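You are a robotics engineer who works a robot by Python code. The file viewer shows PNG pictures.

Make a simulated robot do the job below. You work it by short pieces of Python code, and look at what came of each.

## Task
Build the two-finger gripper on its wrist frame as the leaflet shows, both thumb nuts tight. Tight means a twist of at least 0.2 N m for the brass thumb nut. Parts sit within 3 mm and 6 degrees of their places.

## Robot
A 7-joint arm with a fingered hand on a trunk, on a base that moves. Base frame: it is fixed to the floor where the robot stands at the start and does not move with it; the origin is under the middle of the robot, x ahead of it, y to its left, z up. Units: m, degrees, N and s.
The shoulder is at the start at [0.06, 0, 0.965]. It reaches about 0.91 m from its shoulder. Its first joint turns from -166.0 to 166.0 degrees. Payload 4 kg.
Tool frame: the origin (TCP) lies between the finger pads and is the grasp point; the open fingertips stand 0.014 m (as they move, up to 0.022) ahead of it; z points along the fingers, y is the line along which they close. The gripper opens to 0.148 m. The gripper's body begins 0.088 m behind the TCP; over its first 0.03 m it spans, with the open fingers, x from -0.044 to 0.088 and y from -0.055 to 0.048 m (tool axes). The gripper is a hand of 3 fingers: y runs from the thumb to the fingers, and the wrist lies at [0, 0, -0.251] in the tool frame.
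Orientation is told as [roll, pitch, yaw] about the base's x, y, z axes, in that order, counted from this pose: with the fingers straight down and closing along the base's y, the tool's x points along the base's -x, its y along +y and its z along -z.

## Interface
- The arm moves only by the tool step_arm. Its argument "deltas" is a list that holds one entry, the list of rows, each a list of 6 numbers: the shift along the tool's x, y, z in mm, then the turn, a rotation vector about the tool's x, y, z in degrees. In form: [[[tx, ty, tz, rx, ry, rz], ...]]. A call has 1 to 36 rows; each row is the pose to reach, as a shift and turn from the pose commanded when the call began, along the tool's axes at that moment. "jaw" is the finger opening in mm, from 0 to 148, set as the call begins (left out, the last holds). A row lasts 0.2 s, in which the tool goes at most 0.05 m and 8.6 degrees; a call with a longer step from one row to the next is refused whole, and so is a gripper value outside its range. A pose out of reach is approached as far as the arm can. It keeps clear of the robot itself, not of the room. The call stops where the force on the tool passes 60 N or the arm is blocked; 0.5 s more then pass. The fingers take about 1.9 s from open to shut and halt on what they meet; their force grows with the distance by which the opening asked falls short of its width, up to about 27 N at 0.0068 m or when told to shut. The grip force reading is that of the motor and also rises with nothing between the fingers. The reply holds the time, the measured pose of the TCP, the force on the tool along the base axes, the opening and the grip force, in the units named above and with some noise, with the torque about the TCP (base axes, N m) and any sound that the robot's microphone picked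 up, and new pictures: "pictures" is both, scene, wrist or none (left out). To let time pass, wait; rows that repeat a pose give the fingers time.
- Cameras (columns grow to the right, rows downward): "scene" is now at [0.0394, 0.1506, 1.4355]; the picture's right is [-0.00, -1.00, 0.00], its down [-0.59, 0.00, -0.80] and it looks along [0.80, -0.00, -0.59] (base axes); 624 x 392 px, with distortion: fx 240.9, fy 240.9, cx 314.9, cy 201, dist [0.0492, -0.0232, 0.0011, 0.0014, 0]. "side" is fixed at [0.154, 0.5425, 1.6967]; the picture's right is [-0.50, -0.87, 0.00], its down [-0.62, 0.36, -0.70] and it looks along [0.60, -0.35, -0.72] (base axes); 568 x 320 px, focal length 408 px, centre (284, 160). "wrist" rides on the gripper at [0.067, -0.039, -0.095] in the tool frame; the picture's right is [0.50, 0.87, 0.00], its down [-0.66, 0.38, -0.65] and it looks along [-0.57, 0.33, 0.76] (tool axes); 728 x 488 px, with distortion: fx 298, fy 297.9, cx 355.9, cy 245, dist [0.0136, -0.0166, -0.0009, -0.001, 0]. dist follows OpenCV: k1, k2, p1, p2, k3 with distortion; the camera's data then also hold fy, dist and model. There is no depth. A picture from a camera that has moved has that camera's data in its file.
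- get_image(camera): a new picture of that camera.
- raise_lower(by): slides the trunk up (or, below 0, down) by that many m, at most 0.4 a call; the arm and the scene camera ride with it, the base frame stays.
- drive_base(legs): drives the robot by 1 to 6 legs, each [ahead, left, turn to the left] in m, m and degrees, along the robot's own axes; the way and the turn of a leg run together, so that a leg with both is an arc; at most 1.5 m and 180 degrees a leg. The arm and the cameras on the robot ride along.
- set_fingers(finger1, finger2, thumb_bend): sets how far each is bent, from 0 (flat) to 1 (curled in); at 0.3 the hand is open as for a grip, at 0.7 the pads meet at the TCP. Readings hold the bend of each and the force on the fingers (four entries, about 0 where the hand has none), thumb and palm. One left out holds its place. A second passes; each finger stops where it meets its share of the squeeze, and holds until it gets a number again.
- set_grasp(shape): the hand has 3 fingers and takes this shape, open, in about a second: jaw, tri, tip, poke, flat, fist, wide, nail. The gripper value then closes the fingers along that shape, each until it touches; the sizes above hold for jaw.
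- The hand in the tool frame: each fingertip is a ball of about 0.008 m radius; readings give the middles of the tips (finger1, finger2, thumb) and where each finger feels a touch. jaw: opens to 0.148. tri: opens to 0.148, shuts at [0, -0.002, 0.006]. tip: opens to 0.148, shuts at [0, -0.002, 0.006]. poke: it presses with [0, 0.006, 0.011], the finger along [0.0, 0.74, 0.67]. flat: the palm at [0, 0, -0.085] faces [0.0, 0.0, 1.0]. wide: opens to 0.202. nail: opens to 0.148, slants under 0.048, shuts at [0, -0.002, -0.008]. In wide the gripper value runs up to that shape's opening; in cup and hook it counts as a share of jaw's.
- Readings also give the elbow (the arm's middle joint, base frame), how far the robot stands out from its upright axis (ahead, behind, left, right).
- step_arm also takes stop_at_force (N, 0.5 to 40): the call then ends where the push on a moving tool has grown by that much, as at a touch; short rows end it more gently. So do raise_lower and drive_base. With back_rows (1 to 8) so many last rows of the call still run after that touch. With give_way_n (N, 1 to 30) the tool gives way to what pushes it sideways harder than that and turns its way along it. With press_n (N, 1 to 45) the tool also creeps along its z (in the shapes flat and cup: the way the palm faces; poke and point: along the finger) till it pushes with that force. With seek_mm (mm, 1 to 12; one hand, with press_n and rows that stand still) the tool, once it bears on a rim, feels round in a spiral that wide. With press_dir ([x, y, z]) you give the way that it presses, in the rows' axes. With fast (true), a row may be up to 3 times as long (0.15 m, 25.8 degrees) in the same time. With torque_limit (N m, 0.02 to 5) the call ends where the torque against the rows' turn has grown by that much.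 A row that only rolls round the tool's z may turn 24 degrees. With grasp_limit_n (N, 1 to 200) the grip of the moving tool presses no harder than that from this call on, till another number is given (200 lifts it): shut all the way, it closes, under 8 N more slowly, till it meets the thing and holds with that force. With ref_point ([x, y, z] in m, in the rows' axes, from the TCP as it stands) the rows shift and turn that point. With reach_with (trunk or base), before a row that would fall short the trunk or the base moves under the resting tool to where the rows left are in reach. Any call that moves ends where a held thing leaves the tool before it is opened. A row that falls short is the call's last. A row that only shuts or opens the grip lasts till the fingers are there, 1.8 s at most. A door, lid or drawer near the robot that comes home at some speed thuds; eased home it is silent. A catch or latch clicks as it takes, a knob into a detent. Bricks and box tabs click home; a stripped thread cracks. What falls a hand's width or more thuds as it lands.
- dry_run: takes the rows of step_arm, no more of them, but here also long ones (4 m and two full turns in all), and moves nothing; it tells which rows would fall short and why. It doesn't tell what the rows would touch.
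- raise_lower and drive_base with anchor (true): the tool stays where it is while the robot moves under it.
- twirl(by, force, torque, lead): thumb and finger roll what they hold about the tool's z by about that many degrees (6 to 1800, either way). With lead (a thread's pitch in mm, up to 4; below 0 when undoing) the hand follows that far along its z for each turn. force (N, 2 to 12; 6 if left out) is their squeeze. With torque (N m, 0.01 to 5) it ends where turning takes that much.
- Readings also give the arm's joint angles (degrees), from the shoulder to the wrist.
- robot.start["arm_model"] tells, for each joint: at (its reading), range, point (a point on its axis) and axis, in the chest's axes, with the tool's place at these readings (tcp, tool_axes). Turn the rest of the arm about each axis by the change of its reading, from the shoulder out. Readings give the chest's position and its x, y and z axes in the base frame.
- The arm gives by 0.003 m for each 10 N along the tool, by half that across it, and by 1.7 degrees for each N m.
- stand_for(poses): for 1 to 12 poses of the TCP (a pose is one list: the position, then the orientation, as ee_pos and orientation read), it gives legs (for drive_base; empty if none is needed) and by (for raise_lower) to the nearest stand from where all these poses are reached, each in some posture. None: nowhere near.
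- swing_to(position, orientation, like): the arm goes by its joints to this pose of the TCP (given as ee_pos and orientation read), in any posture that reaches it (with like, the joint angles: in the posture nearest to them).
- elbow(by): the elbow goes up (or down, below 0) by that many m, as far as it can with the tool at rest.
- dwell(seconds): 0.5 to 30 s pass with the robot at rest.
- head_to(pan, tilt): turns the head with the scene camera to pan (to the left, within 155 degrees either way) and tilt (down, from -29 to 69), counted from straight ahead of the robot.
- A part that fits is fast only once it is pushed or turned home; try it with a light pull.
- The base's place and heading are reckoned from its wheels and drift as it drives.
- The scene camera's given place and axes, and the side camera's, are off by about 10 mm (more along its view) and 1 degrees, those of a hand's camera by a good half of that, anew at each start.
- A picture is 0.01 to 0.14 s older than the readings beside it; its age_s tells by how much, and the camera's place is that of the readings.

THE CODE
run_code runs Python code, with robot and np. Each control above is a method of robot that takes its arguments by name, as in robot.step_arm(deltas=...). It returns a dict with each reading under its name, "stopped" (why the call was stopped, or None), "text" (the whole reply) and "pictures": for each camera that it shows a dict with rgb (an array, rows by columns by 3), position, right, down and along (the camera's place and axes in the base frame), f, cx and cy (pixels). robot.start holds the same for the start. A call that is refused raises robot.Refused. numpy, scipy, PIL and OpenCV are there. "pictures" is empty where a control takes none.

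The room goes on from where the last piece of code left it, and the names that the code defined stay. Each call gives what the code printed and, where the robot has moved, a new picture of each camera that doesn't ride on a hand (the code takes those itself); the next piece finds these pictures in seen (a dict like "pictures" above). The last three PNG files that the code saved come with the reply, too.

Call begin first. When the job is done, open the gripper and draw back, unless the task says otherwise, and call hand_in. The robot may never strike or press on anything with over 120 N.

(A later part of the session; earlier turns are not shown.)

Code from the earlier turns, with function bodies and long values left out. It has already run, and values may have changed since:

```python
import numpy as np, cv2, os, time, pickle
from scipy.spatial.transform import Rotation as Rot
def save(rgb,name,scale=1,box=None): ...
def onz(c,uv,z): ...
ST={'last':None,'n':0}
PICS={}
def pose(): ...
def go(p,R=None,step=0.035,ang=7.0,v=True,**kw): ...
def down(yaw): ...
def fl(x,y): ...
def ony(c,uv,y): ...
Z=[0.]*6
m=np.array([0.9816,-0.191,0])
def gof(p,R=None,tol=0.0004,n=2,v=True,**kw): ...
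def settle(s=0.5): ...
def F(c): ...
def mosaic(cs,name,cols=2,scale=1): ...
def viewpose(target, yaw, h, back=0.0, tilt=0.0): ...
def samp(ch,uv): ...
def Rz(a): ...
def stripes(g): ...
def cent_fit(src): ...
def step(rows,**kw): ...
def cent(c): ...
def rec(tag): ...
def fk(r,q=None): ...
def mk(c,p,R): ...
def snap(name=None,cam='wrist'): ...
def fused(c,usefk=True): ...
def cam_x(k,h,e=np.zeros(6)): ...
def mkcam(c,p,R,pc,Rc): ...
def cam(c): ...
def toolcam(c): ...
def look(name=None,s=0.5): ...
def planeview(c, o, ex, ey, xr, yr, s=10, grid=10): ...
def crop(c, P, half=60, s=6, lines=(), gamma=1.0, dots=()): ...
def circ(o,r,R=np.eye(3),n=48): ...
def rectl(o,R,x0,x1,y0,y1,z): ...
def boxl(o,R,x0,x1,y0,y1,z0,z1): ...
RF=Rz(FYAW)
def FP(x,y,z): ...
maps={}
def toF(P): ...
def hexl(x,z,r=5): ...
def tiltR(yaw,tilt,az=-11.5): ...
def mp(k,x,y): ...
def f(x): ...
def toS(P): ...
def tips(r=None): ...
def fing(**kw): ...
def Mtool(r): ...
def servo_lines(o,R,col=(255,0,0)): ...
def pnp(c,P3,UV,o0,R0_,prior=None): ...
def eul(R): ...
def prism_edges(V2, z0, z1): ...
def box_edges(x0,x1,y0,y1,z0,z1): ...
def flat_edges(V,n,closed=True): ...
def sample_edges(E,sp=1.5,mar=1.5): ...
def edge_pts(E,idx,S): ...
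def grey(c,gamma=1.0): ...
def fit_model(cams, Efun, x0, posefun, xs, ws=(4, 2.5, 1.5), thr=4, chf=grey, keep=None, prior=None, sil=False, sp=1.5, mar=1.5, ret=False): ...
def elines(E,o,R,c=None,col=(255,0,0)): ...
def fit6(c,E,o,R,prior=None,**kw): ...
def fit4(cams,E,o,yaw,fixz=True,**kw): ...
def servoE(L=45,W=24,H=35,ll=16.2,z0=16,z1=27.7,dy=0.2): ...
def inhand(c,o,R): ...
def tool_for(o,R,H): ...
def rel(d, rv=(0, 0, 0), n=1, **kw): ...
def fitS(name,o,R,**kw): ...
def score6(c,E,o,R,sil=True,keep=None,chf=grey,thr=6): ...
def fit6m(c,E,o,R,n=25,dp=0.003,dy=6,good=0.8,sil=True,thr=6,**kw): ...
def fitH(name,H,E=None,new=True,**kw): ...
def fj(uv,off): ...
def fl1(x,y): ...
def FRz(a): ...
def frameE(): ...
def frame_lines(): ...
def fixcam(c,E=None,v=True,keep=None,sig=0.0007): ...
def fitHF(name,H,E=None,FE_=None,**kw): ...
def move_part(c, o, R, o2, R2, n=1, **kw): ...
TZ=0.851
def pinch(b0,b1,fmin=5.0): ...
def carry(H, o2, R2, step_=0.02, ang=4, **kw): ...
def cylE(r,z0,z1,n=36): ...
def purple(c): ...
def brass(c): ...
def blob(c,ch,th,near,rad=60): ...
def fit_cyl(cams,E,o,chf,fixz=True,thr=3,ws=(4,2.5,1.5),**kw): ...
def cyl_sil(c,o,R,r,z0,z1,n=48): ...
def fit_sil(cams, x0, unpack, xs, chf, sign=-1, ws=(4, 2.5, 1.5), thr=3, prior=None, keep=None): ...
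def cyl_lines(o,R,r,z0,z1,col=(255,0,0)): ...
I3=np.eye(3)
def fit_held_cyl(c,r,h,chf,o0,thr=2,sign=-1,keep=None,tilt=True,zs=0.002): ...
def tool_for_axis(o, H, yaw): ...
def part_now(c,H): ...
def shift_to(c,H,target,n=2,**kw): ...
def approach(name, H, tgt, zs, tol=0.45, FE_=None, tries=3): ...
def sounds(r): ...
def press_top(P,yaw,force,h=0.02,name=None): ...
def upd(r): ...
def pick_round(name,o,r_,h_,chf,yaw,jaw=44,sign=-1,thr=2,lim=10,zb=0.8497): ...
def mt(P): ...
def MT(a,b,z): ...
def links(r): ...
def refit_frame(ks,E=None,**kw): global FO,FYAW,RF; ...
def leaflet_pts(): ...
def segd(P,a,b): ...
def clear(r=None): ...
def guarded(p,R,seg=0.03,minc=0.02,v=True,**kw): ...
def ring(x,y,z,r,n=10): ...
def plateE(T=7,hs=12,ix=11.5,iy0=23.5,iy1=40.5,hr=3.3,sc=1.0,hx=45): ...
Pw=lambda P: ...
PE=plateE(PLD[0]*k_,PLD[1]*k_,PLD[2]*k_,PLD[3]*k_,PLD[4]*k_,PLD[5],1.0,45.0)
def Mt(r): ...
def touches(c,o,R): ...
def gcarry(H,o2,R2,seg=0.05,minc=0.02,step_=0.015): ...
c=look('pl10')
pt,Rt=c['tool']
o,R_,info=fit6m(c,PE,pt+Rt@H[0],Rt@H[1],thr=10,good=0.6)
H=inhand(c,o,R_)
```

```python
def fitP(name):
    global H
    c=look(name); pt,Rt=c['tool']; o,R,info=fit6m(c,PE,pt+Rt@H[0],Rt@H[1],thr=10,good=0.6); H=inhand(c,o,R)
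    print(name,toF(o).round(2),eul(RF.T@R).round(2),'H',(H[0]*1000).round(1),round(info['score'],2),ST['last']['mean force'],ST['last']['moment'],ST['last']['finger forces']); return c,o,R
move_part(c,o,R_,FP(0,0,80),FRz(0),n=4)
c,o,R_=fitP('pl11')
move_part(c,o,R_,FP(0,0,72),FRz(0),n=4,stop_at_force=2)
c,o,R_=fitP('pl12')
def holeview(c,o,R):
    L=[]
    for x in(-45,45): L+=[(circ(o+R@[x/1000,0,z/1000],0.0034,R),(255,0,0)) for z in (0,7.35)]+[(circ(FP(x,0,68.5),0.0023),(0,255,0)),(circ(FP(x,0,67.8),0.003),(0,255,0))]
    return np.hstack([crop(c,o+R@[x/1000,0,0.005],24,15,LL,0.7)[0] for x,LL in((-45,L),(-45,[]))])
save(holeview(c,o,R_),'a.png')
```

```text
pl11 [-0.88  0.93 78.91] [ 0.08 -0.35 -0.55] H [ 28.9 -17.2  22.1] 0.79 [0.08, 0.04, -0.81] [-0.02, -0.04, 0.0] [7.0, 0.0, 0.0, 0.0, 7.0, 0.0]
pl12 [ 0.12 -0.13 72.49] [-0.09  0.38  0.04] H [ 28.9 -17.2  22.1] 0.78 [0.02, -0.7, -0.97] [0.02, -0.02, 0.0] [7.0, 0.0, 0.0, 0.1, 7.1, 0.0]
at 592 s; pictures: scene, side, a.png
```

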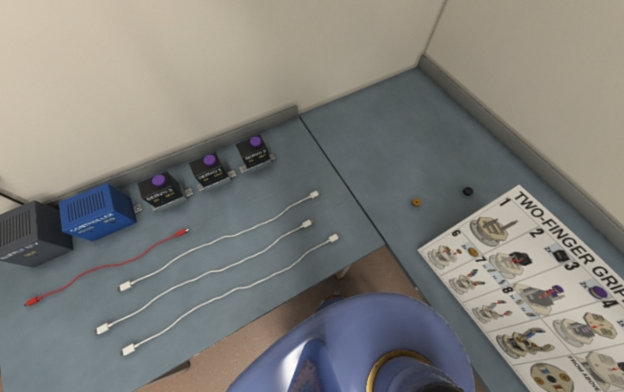

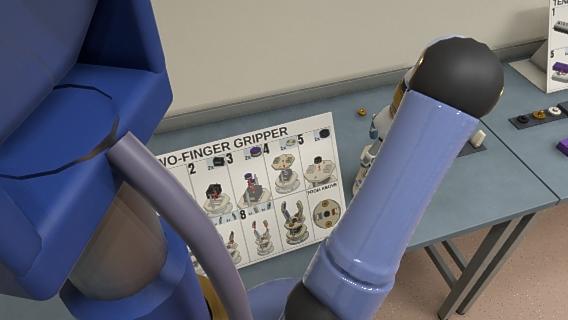

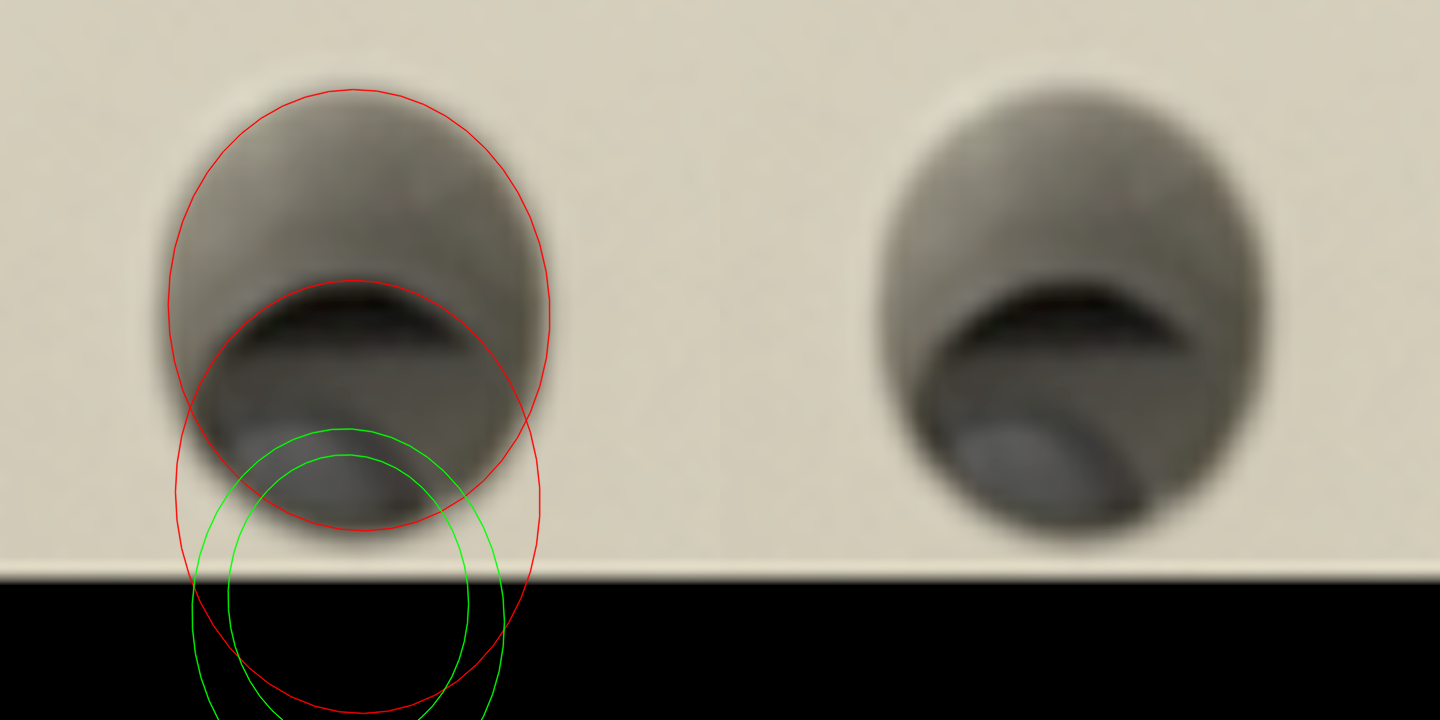

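```python
rel(RF@[0.5,1.2,3],n=1); rel([0,0,-4.5],n=3,stop_at_force=2)
c,o,R_=fitP('pl13')
save(holeview(c,o,R_),'a.png')
```

```text
pl13 [-0.3   0.33 70.54] [-0.11  0.38  0.01] H [ 28.9 -17.2  22.1] 0.79 [0.25, -0.06, -0.53] [0.0, -0.01, -0.01] [7.0, 0.1, 0.0, 0.1, 7.2, 0.0]
at 594 s; pictures: scene, side, a.png
```

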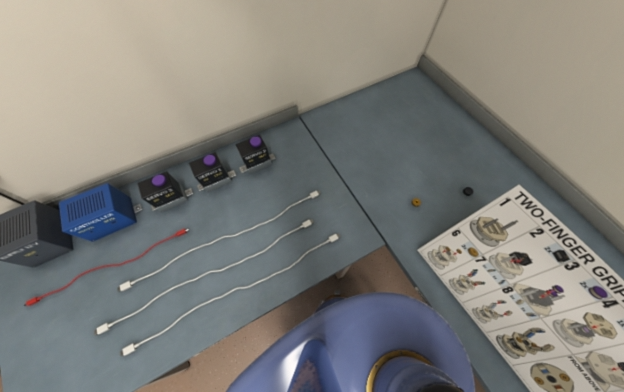

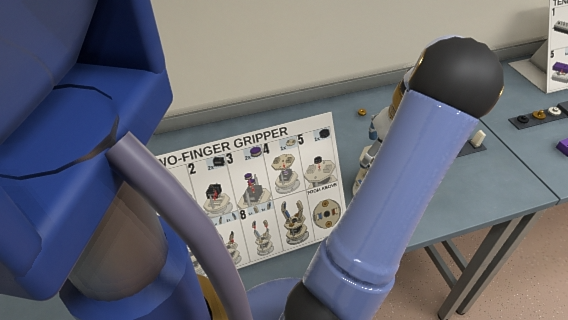

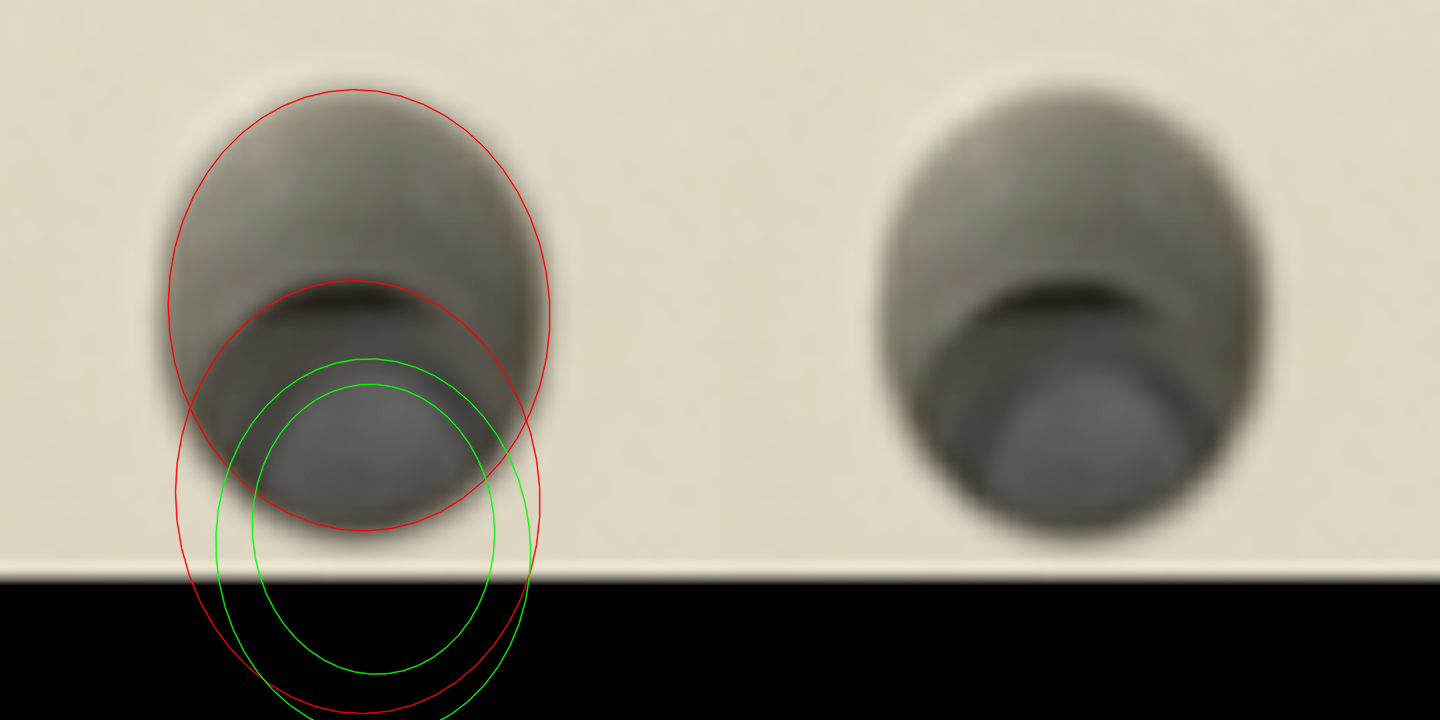

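```python
rel(RF@[0.5,-0.25,-1],n=1,stop_at_force=2)
r=rel([0,0,-4],n=4,stop_at_force=2)
c,o,R_=fitP('pl14')
if abs(eul(RF.T@R_)[1])<1.5 and not r['stopped']:
    r=rel([0,0,-13],n=9,stop_at_force=3)
    c,o,R_=fitP('pl15')
save(holeview(c,o,R_),'a.png'); save(F(c),'b.png',2)
```

```text
pl14 [ 0.16  0.88 66.21] [-0.12  0.35  0.07] H [ 28.9 -17.2  22.1] 0.79 [-0.51, 0.27, -0.74] [0.01, -0.01, -0.02] [7.0, 0.0, 0.0, 0.0, 7.1, 0.0]
   >> 598.5 ['stopped in row 9: the force on the tool changed by as much as was aske'] []
pl15 [ 0.76  0.98 55.21] [-0.19 -0.06  0.15] H [ 28.8 -17.2  21.9] 0.76 [0.19, -0.03, 1.37] [0.0, 0.01, 0.0] [7.1, 0.0, 0.1, 0.0, 7.5, 0.0]
at 599 s; pictures: scene, side, a.png, b.png
```

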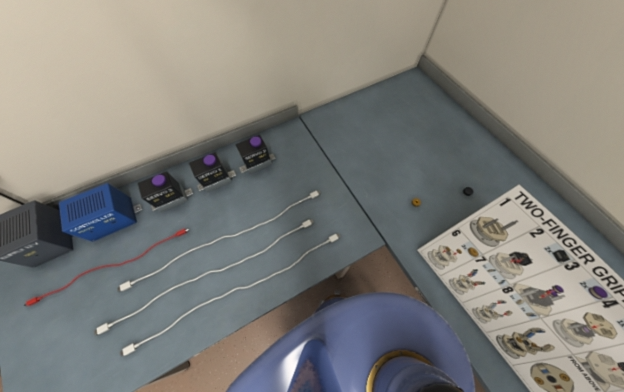

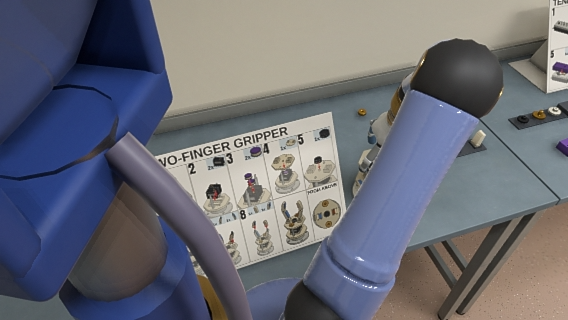

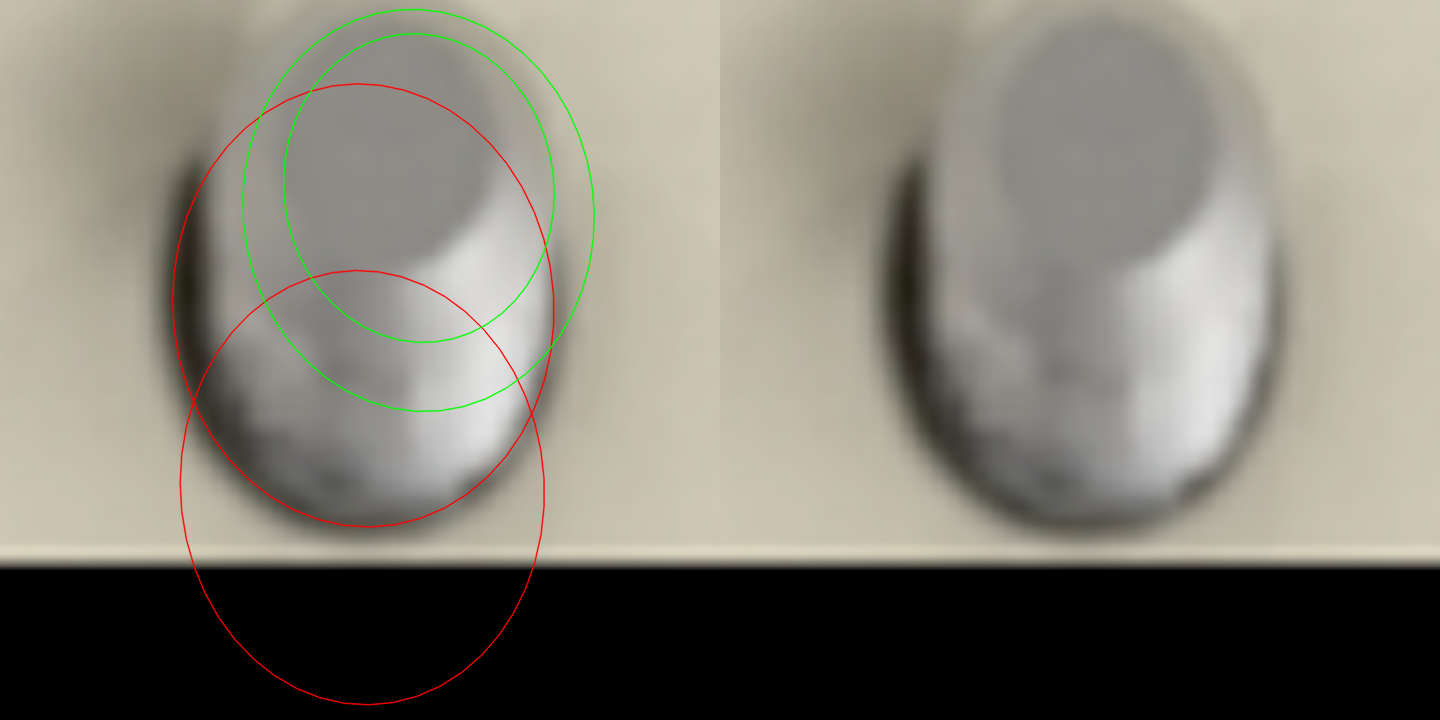

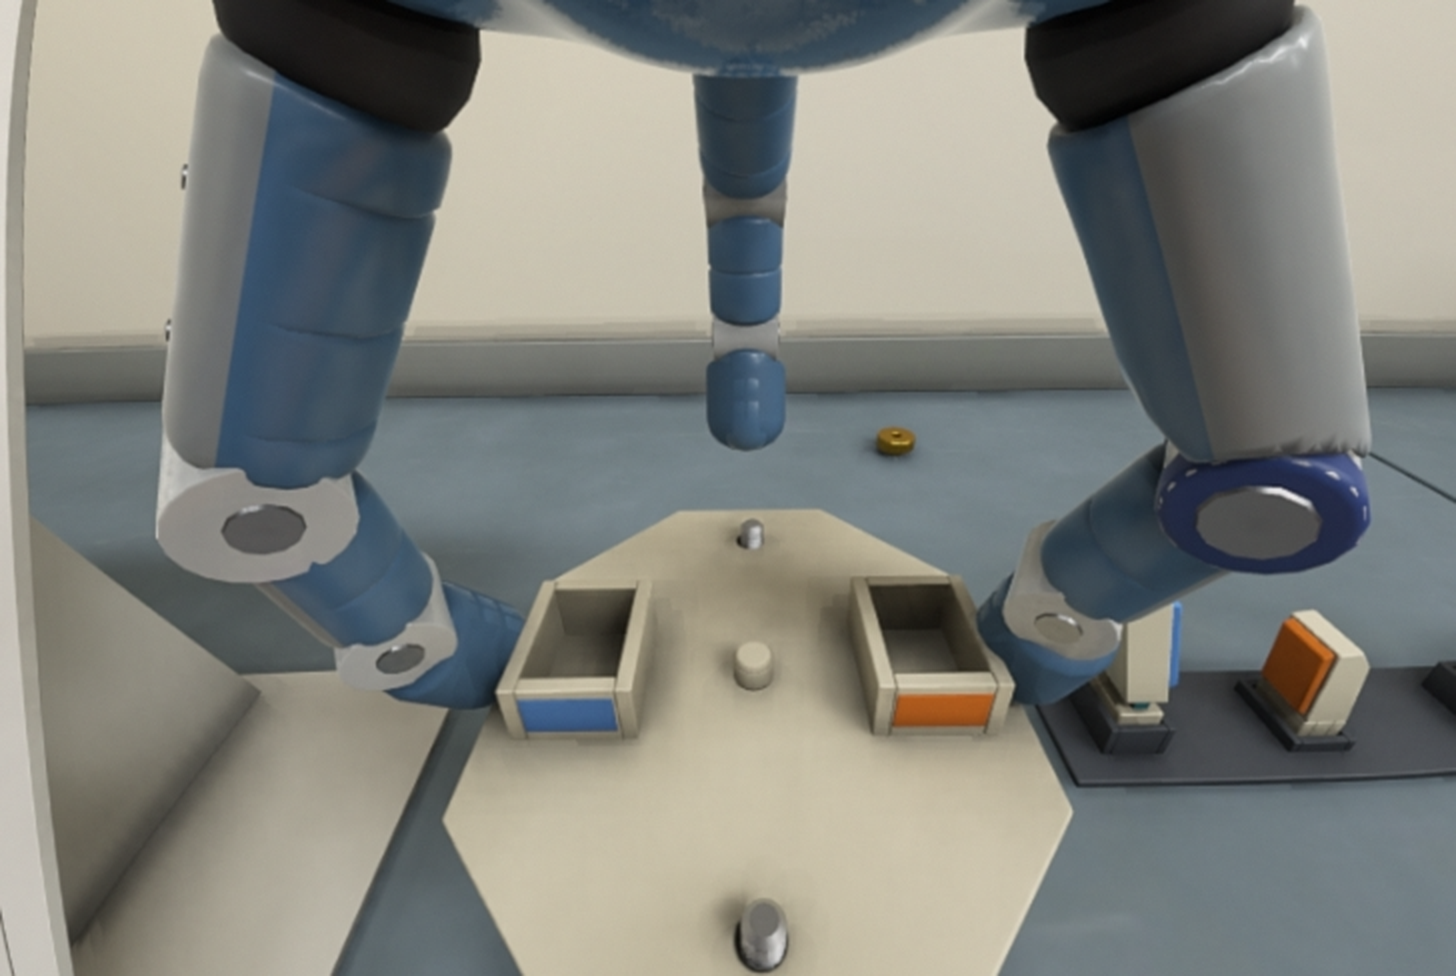

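```python
fing(finger1=0.37,thumb_bend=0.37); settle(0.5)
c,o,R_=fitP('pl16')
rel([0,0,45],n=4)
step([Z],jaw=120)
ks=[]
for i,(yaw,h,back) in enumerate([(-41,0.065,0.025),(20,0.065,0.025)]):
    p,R=viewpose(FP(0,0,62),yaw,h,back,0); go(p,R,v=False); look(f'g{i}'); ks.append(f'g{i}'); print(clear())
cams=[cam(k) for k in ks]
for c in cams:
    o,R_,info=fit6m(c,PE,FP(0,0,55),RF,thr=10,good=0.6); print(toF(o),eul(RF.T@R_),info['score'])
mosaic([crop(c,FP(0,0,60),120,3)[0] for c in cams],'a.png')
```

```text
{'finger1': 0.37, 'thumb_bend': 0.37} [0.37, 0.56, 0.39] (r69.3 a31 z6.2) (r33.3 a151 z5.4) (r68.9 a-90 z5.5) [0.1, 0.1, 0.1, 0.0, 0.0, 0.0] 0.1046 0.0 None
pl16 [ 0.28  0.96 55.18] [-0.03 -0.07  0.09] H [ 29.1 -17.2  21.6] 0.77 [-0.06, 0.43, -0.32] [-0.01, -0.02, -0.02] [0.0, 0.0, 0.0, 0.1, 0.1, 0.1]
(np.float64(0.07233076685890057), 'f0')
(np.float64(0.07166404236371944), 'g1')
[ 0.1931  0.9881 55.7745] [-0.0505  0.0123 -0.0583] 0.8877551020408163
[-0.3015  0.7401 55.0433] [ 0.0305 -0.035  -0.0084] 0.7247191011235955
at 607 s; pictures: scene, side, a.png
```

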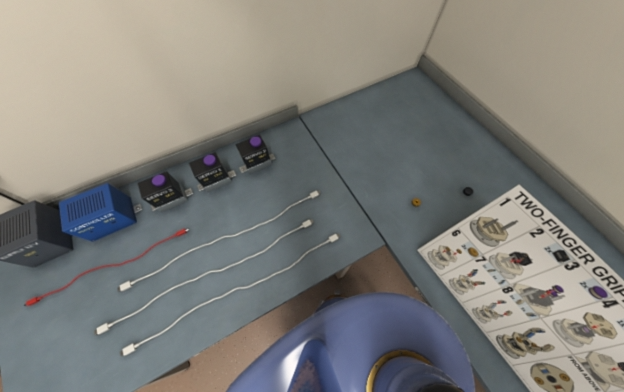

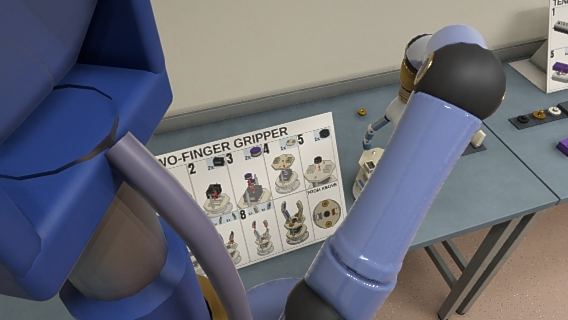

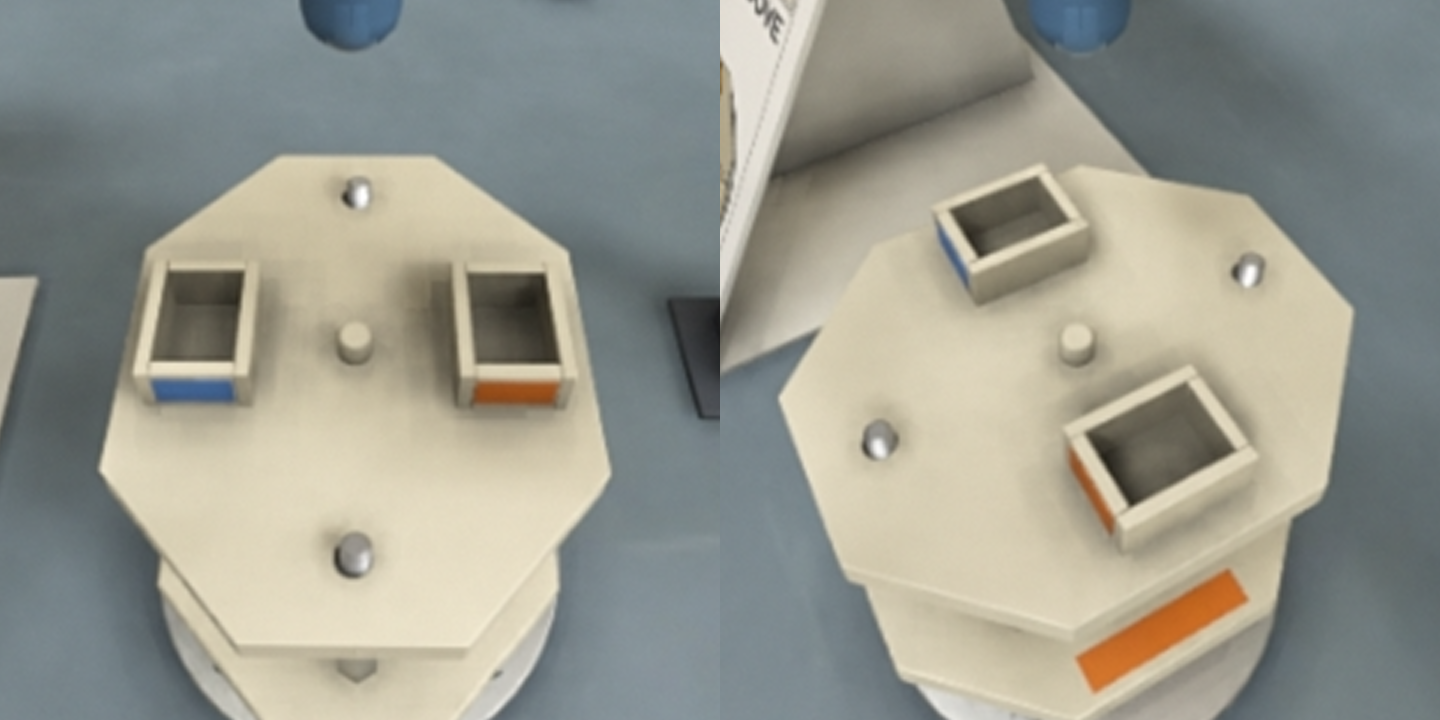

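```python
go(FP(0,0,300),down(-20),v=False,jaw=60)
go(MT(0.60,0.50,1.22),down(-40),v=False)
go(MT(0.70,0.77,1.20),down(-60),v=False); print(clear(),ST['last']['joint angles'])
guarded(MT(0.735,0.78,0.98),down(-60),0.04)
c=look('pad0'); save(F(c),'a.png',2)
```

```text
(np.float64(0.10930611619278613), 'f2') [-20.4, 46.4, 40.6, 40.9, -28.0, 99.7, 5.1]
   [0.705 0.772 1.161] clear 0.092 f2 j3 40.2 j4 48.1 chest z 1.1543
   [0.713 0.772 1.129] clear 0.082 f2 j3 39.3 j4 52.0 chest z 1.1543
   [0.715 0.775 1.09 ] clear 0.071 g2 j3 40.7 j4 55.7 chest z 1.1546
   [0.722 0.776 1.052] clear 0.073 g2 j3 39.3 j4 58.6 chest z 1.1546
   [0.731 0.779 1.016] clear 0.087 g2 j3 37.8 j4 58.2 chest z 1.1546
   [0.735 0.78  0.979] clear 0.1 wrist j3 36.6 j4 59.6 chest z 1.1546
at 620 s; pictures: scene, side, a.png
```

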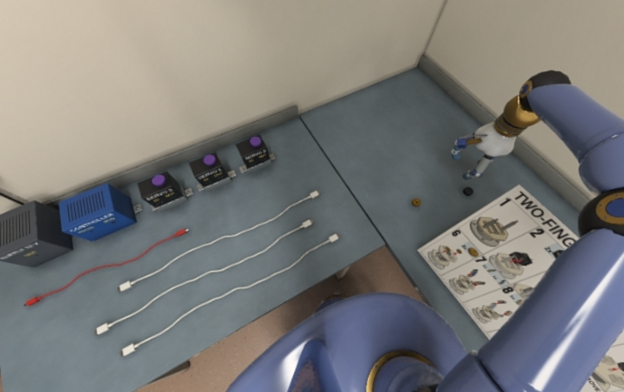

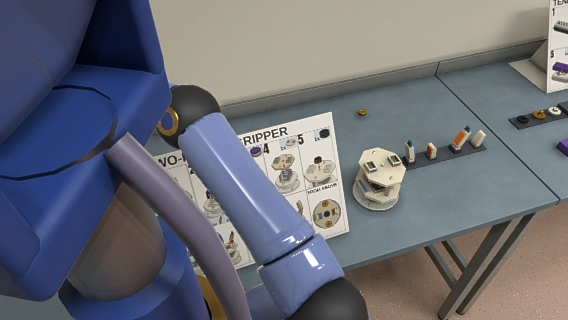

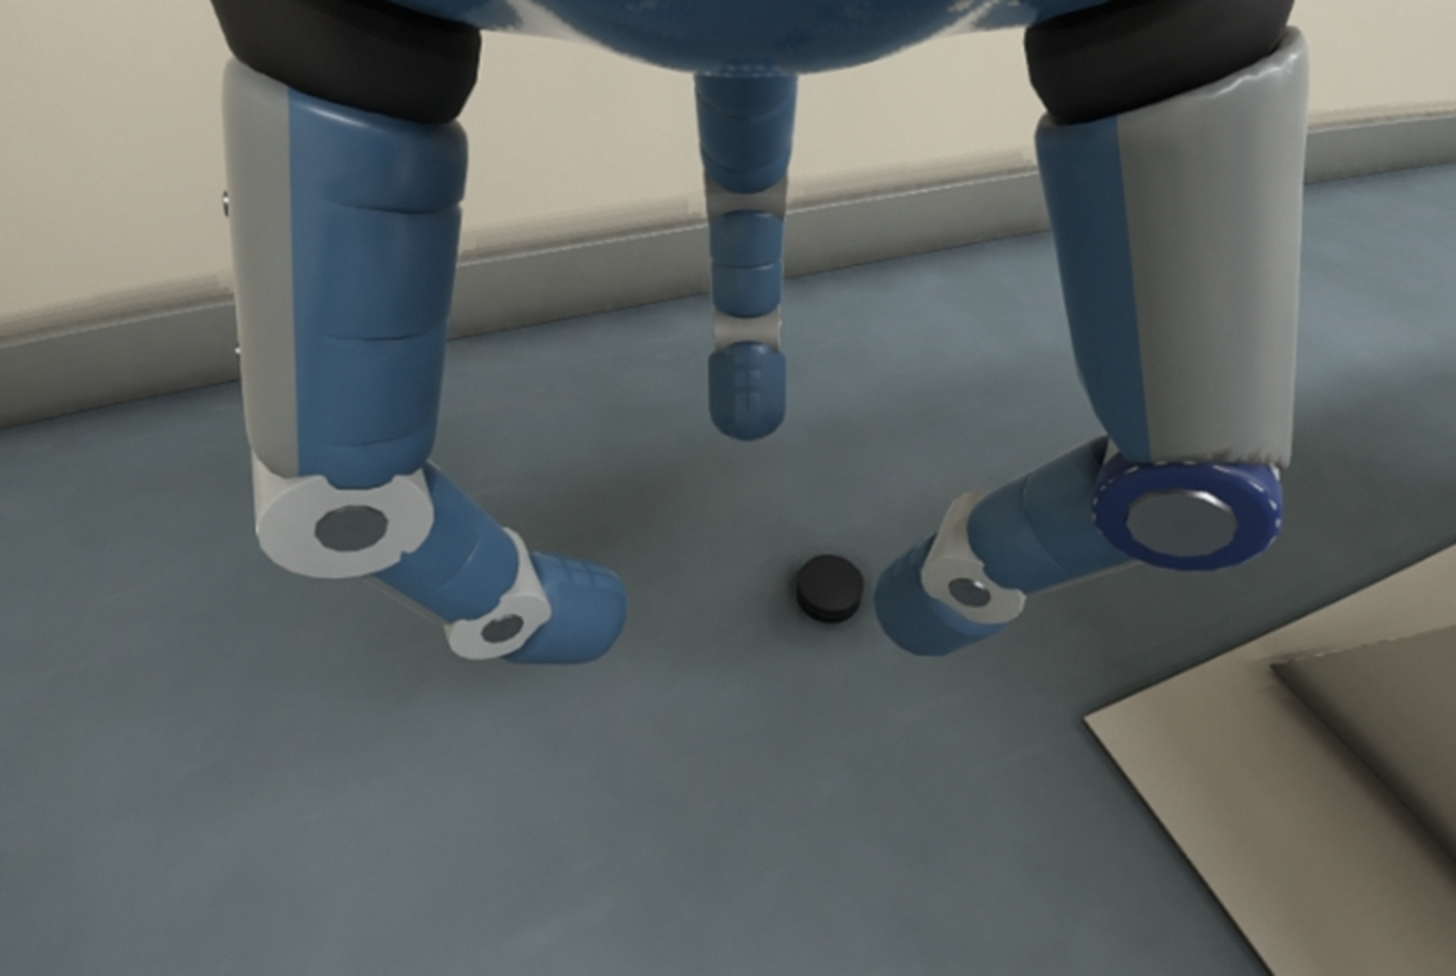

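```python
PAD=onz(c,fl(830,587),0.858); print(PAD,mt(PAD))
guarded(np.r_[PAD[:2],0.95]-m*0.01,down(-60),0.03)
r=upd(robot.elbow(by=0.08)); print(r['joint angles'],r['elbow'],clear(),r['ee_pos'])
c=look('pad1')
guarded(np.r_[PAD[:2],0.90],down(-60),0.015,minc=0.025)
c2=look('pad2')
mosaic([crop(x,PAD,45,8,gamma=0.6)[0] for x in (c,c2)],'a.png')
```

```text
[0.9004 0.5671 0.858 ] [0.7755 0.7287 0.858 ]
   [0.745 0.764 0.97 ] clear 0.094 wrist j3 36.2 j4 60.3 chest z 1.1546
   [0.755 0.745 0.96 ] clear 0.088 wrist j3 35.7 j4 61.4 chest z 1.1546
   [0.766 0.729 0.95 ] clear 0.086 fore2 j3 35.1 j4 60.4 chest z 1.1546
   >> 623.0 ['out of reach, approached as far as the arm can: row 1'] []
[-19.7, 57.1, 17.6, 60.2, -16.4, 65.1, -3.9] [0.6095, 0.4459, 1.3067] (np.float64(0.08809365549185087), 'wrist') [0.891, 0.5695, 0.95]
   [0.767 0.729 0.938] clear 0.079 fore2 j3 17.4 j4 59.8 chest z 1.1543
   [0.77  0.729 0.925] clear 0.071 fore2 j3 17.3 j4 58.9 chest z 1.1543
   [0.774 0.729 0.912] clear 0.063 fore2 j3 17.4 j4 58.1 chest z 1.1543
   [0.776 0.729 0.9  ] clear 0.054 fore2 j3 17.0 j4 57.8 chest z 1.1543
at 626 s; pictures: scene, side, a.png
```

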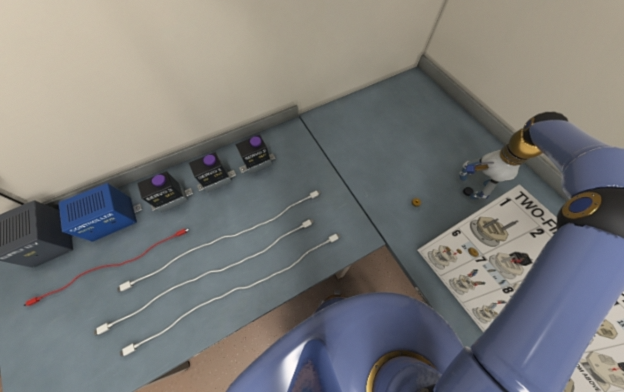

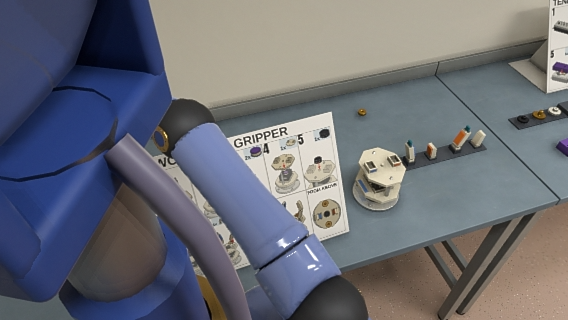

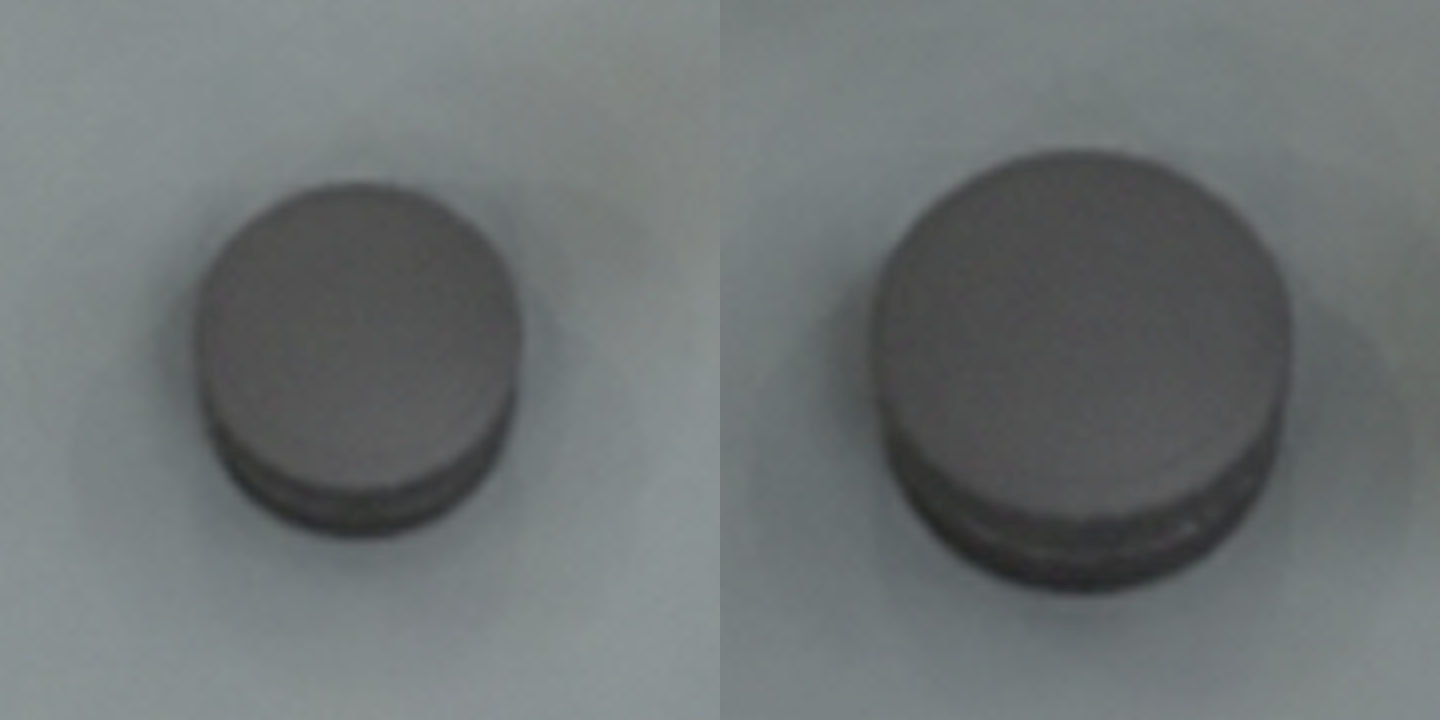

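```python
cams=[cam('pad0'),cam('pad1'),cam('pad2')]
x,info=fit_sil(cams,np.r_[PAD[:2],0.85,13.5,12],lambda x,j:(x[:3],I3,x[3],0,x[4]),[.001]*3+[1,1],grey,sign=1,thr=3,prior=lambda x:[(x[2]-0.85)/0.0003]); print(x,info)
PDR,PDH=x[3],x[4]
r=upd(robot.elbow(by=0.05)); print(r['joint angles'],clear())
guarded(np.r_[x[:2],0.875],down(-60),0.01,minc=0.022,jaw=50)
def pick_low(name,x,r_,h_,chf,yaw,sign=-1,thr=2,lim=12,zb=0.8497):
    R=down(yaw)
    r=gof(np.r_[x[:2],TZ+0.017],R,v=False,stop_at_force=3); c=look(name+'b'); print(clear())
    x,info=fit_sil([c],x[:3],lambda y,j:(y[:3],I3,r_,0,h_),[.001]*3,chf,sign=sign,thr=thr,prior=lambda y:[(y[2]-zb)/0.0005]); print(x,info,'tool',c['tool'][0])
    e=(x-c['tool'][0])[:2]*1000
    if np.linalg.norm(e)>1.2: rel([*e,0])
    r=step([Z]*5,press_n=2); print(r['ee_pos'],r.get('mean force'),tips(),clear())
    r=step([Z]*6,jaw=0,grasp_limit_n=lim); print(r['grip_width'],tips(),r['finger forces'])
    rel([0,0,16],n=2); c=look(name+'c'); print(ST['last']['grip_width'],tips(),ST['last']['finger forces'])
    H,tcam=fit_held_cyl(c,r_,h_,chf,np.array([0,0,0.0147]),thr=thr,sign=sign)
    save(crop(tcam,H[0],(90,70),7,cyl_lines(*H,r_,0,h_),0.7)[0],'a.png')
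    return H
H=pick_low('pad3',x,PDR,PDH,grey,-60,sign=1,thr=3,lim=14)
```

```text
[ 0.9019  0.5664  0.85   14.1422 10.0121] {'n': 136, 'med': 0.15}
   >> 626.9 ['out of reach, approached as far as the arm can: row 1'] []
[-19.8, 63.0, 17.0, 57.9, -17.2, 61.1, -4.8] (np.float64(0.05355181860531397), 'fore2')
   [0.775 0.728 0.892] clear 0.049 fore2 j3 16.8 j4 58.0 chest z 1.1543
   [0.778 0.728 0.883] clear 0.042 fore2 j3 16.7 j4 56.9 chest z 1.1543
   [0.778 0.727 0.875] clear 0.038 fore2 j3 16.5 j4 57.4 chest z 1.1542
(np.float64(0.031953272434972466), 'fore2')
[0.9017 0.5667 0.8503] {'n': 46, 'med': 0.128} tool [0.9019 0.5669 0.867 ]
[0.9009, 0.5672, 0.8654] [0.09, -0.03, 1.02] (r32.7 a30 z5.9) (r32.9 a150 z5.8) (r32.0 a-89 z6.0) (np.float64(0.029817901207984554), 'fore2')
0.0258 (r19.1 a28 z6.0) (r19.7 a153 z4.5) (r17.6 a-91 z5.5) [11.8, 12.5, 0.1, 0.0, 10.6, 0.0]
0.0257 (r19.1 a28 z6.0) (r19.7 a153 z4.5) (r17.6 a-91 z5.5) [11.5, 11.6, 0.0, 0.0, 10.9, 0.0]
held [ 0.11  1.12 13.87] [-0.8 -0.9] {'n': 44, 'med': 0.128}
at 636 s; pictures: scene, side, a.png
```

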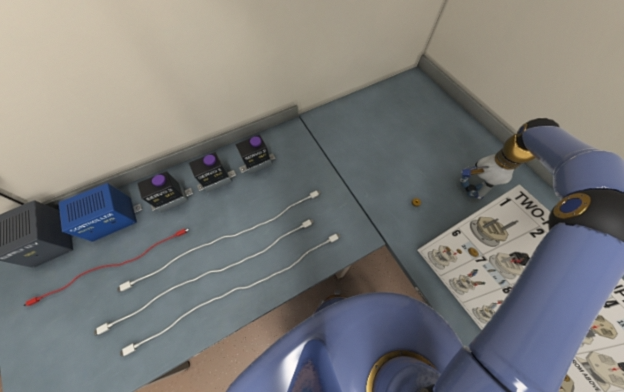

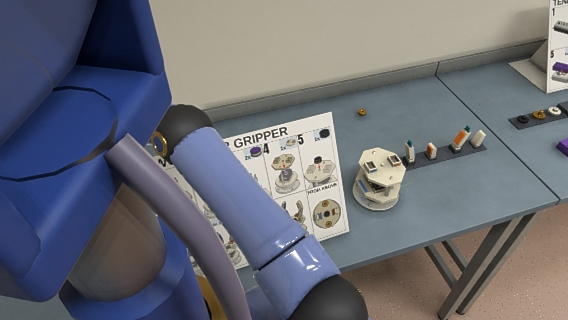

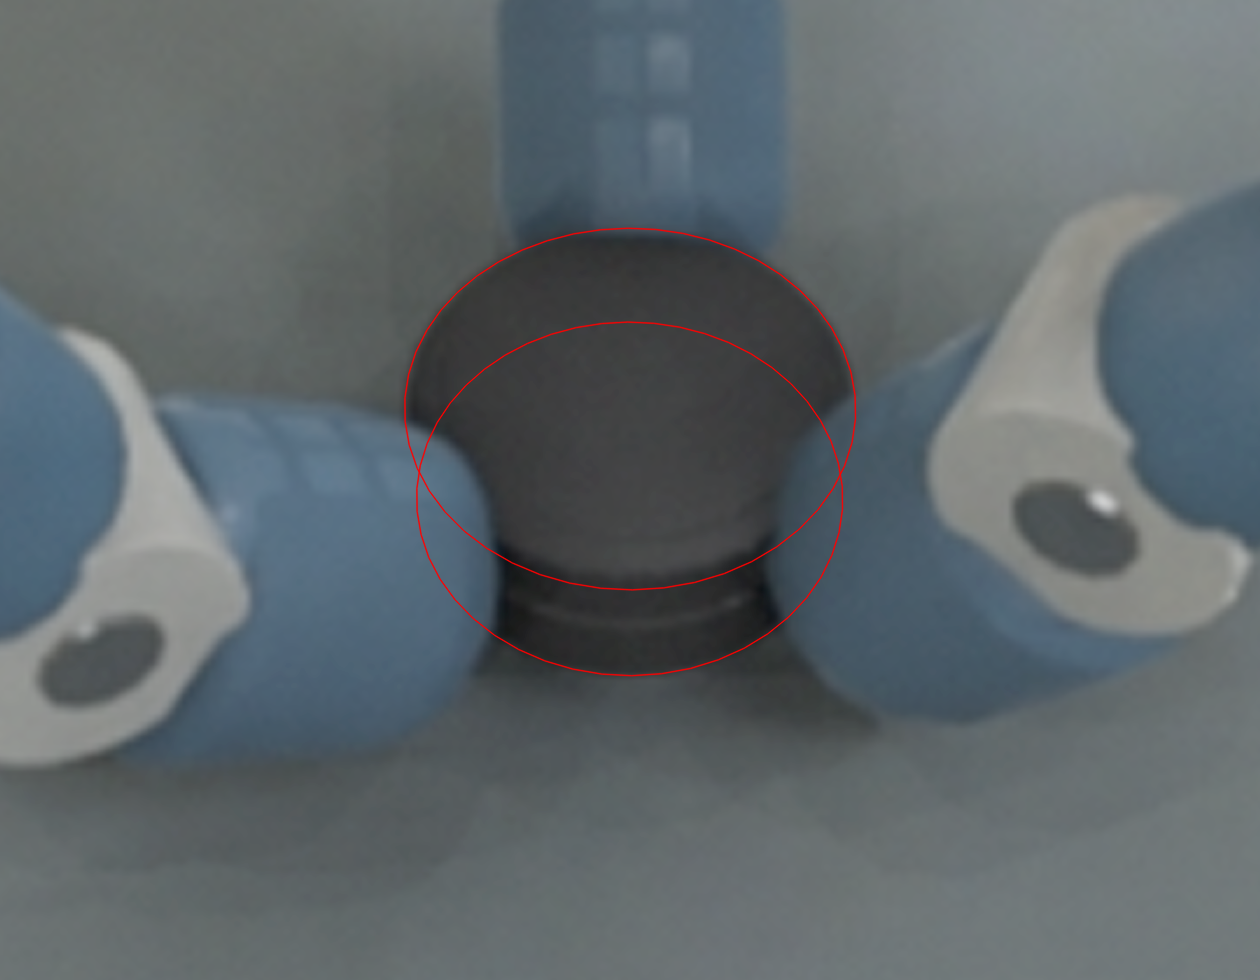

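```python
guarded(MT(0.765,0.745,0.95),down(-60),0.03,v=False)
guarded(MT(0.70,0.77,1.17),down(-60),0.05,v=False)
go(MT(0.56,0.45,1.19),down(-40),v=False,step=0.025); print(clear())
go(MT(0.52,0.0,1.12),down(0),v=False,step=0.025); print(clear(),tips())
STP=MT(0.52,0.0,0.85)
gof(STP+[0,0,0.022],down(0),step=0.02); print(ST['last']['joint angles'])
r=rel([0,0,-12],n=8,stop_at_force=2.5)
step([Z]*3,jaw=50); rel([0,0,35],n=3)
c=look('pad4')
x,info=fit_sil([c],STP,lambda y,j:(y[:3],I3,PDR,0,PDH),[.001]*3,grey,sign=1,thr=3,ws=(8,4,2.5,1.5),prior=lambda y:[(y[2]-0.85)/0.0005]); print(x,info)
save(crop(c,x,(90,70),7,cyl_lines(x,I3,PDR,0,PDH),0.7)[0],'a.png')
```

```text
(np.float64(0.09050044448690307), 'f1')
(np.float64(0.22030032073214847), 'g1') (r18.8 a30 z5.0) (r18.8 a149 z5.2) (r16.8 a-89 z4.9)
gof time_s=656.0 ee_pos=[0.5099, -0.0992, 0.8728] orientation=[-0.1, 0.0, -0.1] ft_force=[0.1, -0.8, 1.1] moment=[-0.02, 0.03, 0.01] grip_width=0.0248 grip_force=13.8 stopped=None
[56.7, 50.2, -0.6, 88.0, 0.5, 41.6, -158.3]
   >> 658.0 ['stopped in row 8: the force on the tool changed by as much as was aske'] []
[ 0.51   -0.0966  0.85  ] {'n': 46, 'med': 0.105}
at 662 s; pictures: scene, side, a.png
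```

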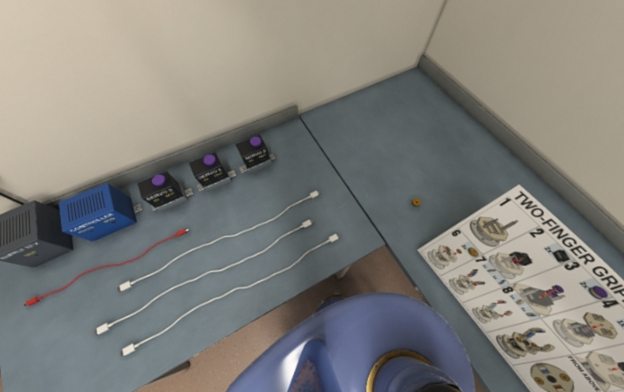

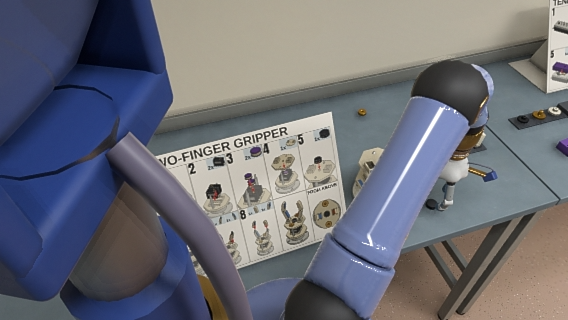

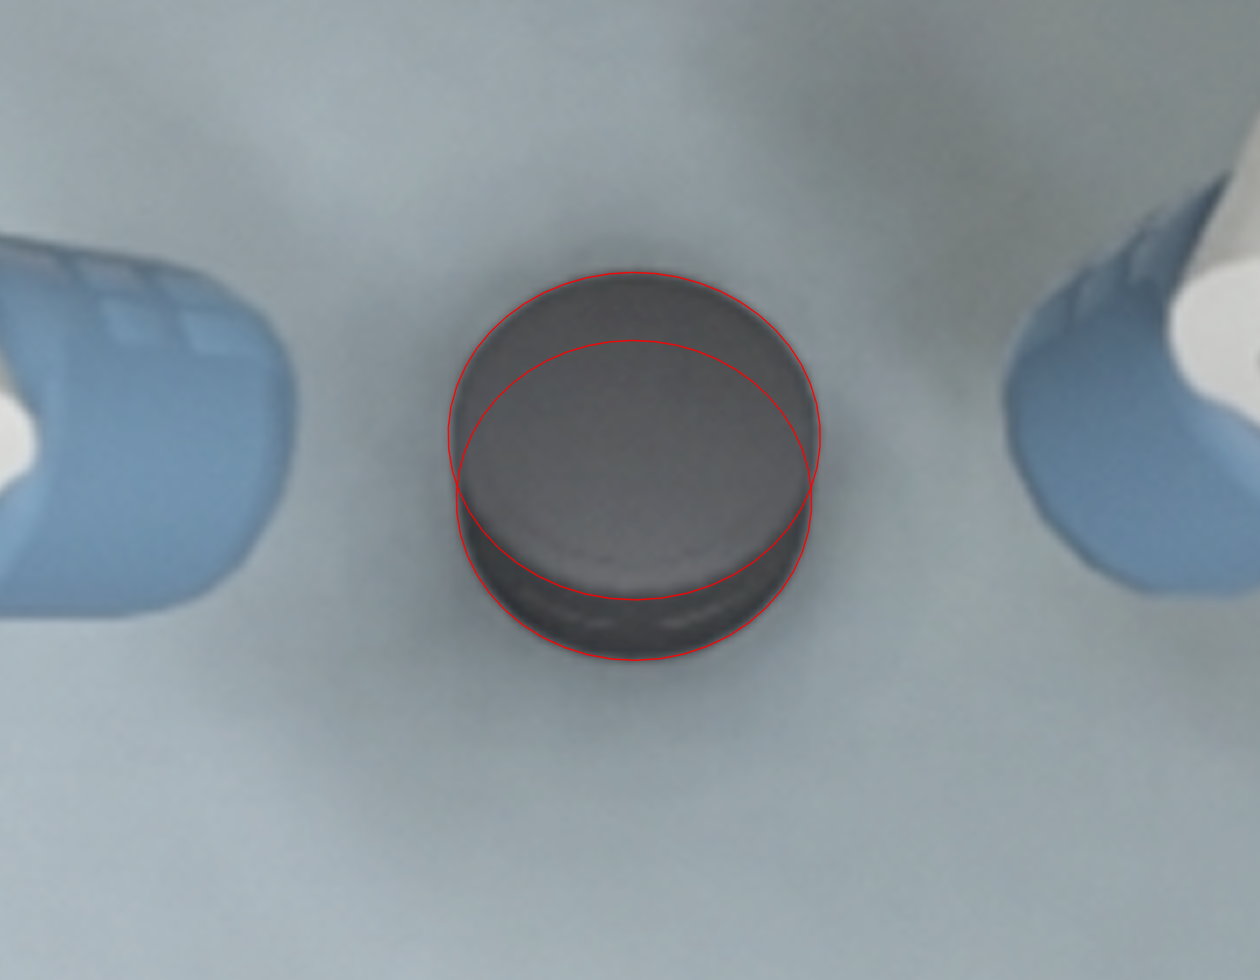

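```python
PADS=x.copy()
N2=onz(PICS['h3'],(833/2,404/2),0.856); print(mt(N2))
go(MT(0.52,0.0,1.12),down(-20),v=False,jaw=60)
go(MT(0.54,0.45,1.19),down(-40),v=False); go(MT(0.58,0.79,1.17),down(-50),v=False)
guarded(MT(0.58,0.785,0.94),down(-50),0.05,v=False); print(clear(),ST['last']['joint angles'])
c=look('n2a'); N2=onz(c,blob(c,brass(c),35,N2,80),0.858); print(N2,mt(N2))
p,R=viewpose(N2,-70,0.035,0.045,25); guarded(p,R,0.03,v=False); c2=look('n2b'); print(clear())
p,R=viewpose(N2,-10,0.04,0.01,0); guarded(p,R,0.03,v=False); c3=look('n2c'); print(clear())
ims=[]
for k in ['n2a','n2b','n2c']:
    im,maps[k]=crop(cam(k),N2,45,8,gamma=0.7); ims.append(im)
mosaic(ims,'a.png')
```

```text
[0.6038 0.7761 0.856 ]
(np.float64(0.07743016435520987), 'g2') [-20.7, 42.3, 33.2, 98.2, -29.9, 48.2, 16.6]
[0.7389 0.6492 0.858 ] [0.6013 0.7784 0.858 ]
(np.float64(0.11625456240617087), 'f2')
(np.float64(0.0545580800208382), 'g2')
at 683 s; pictures: scene, side, a.png
```

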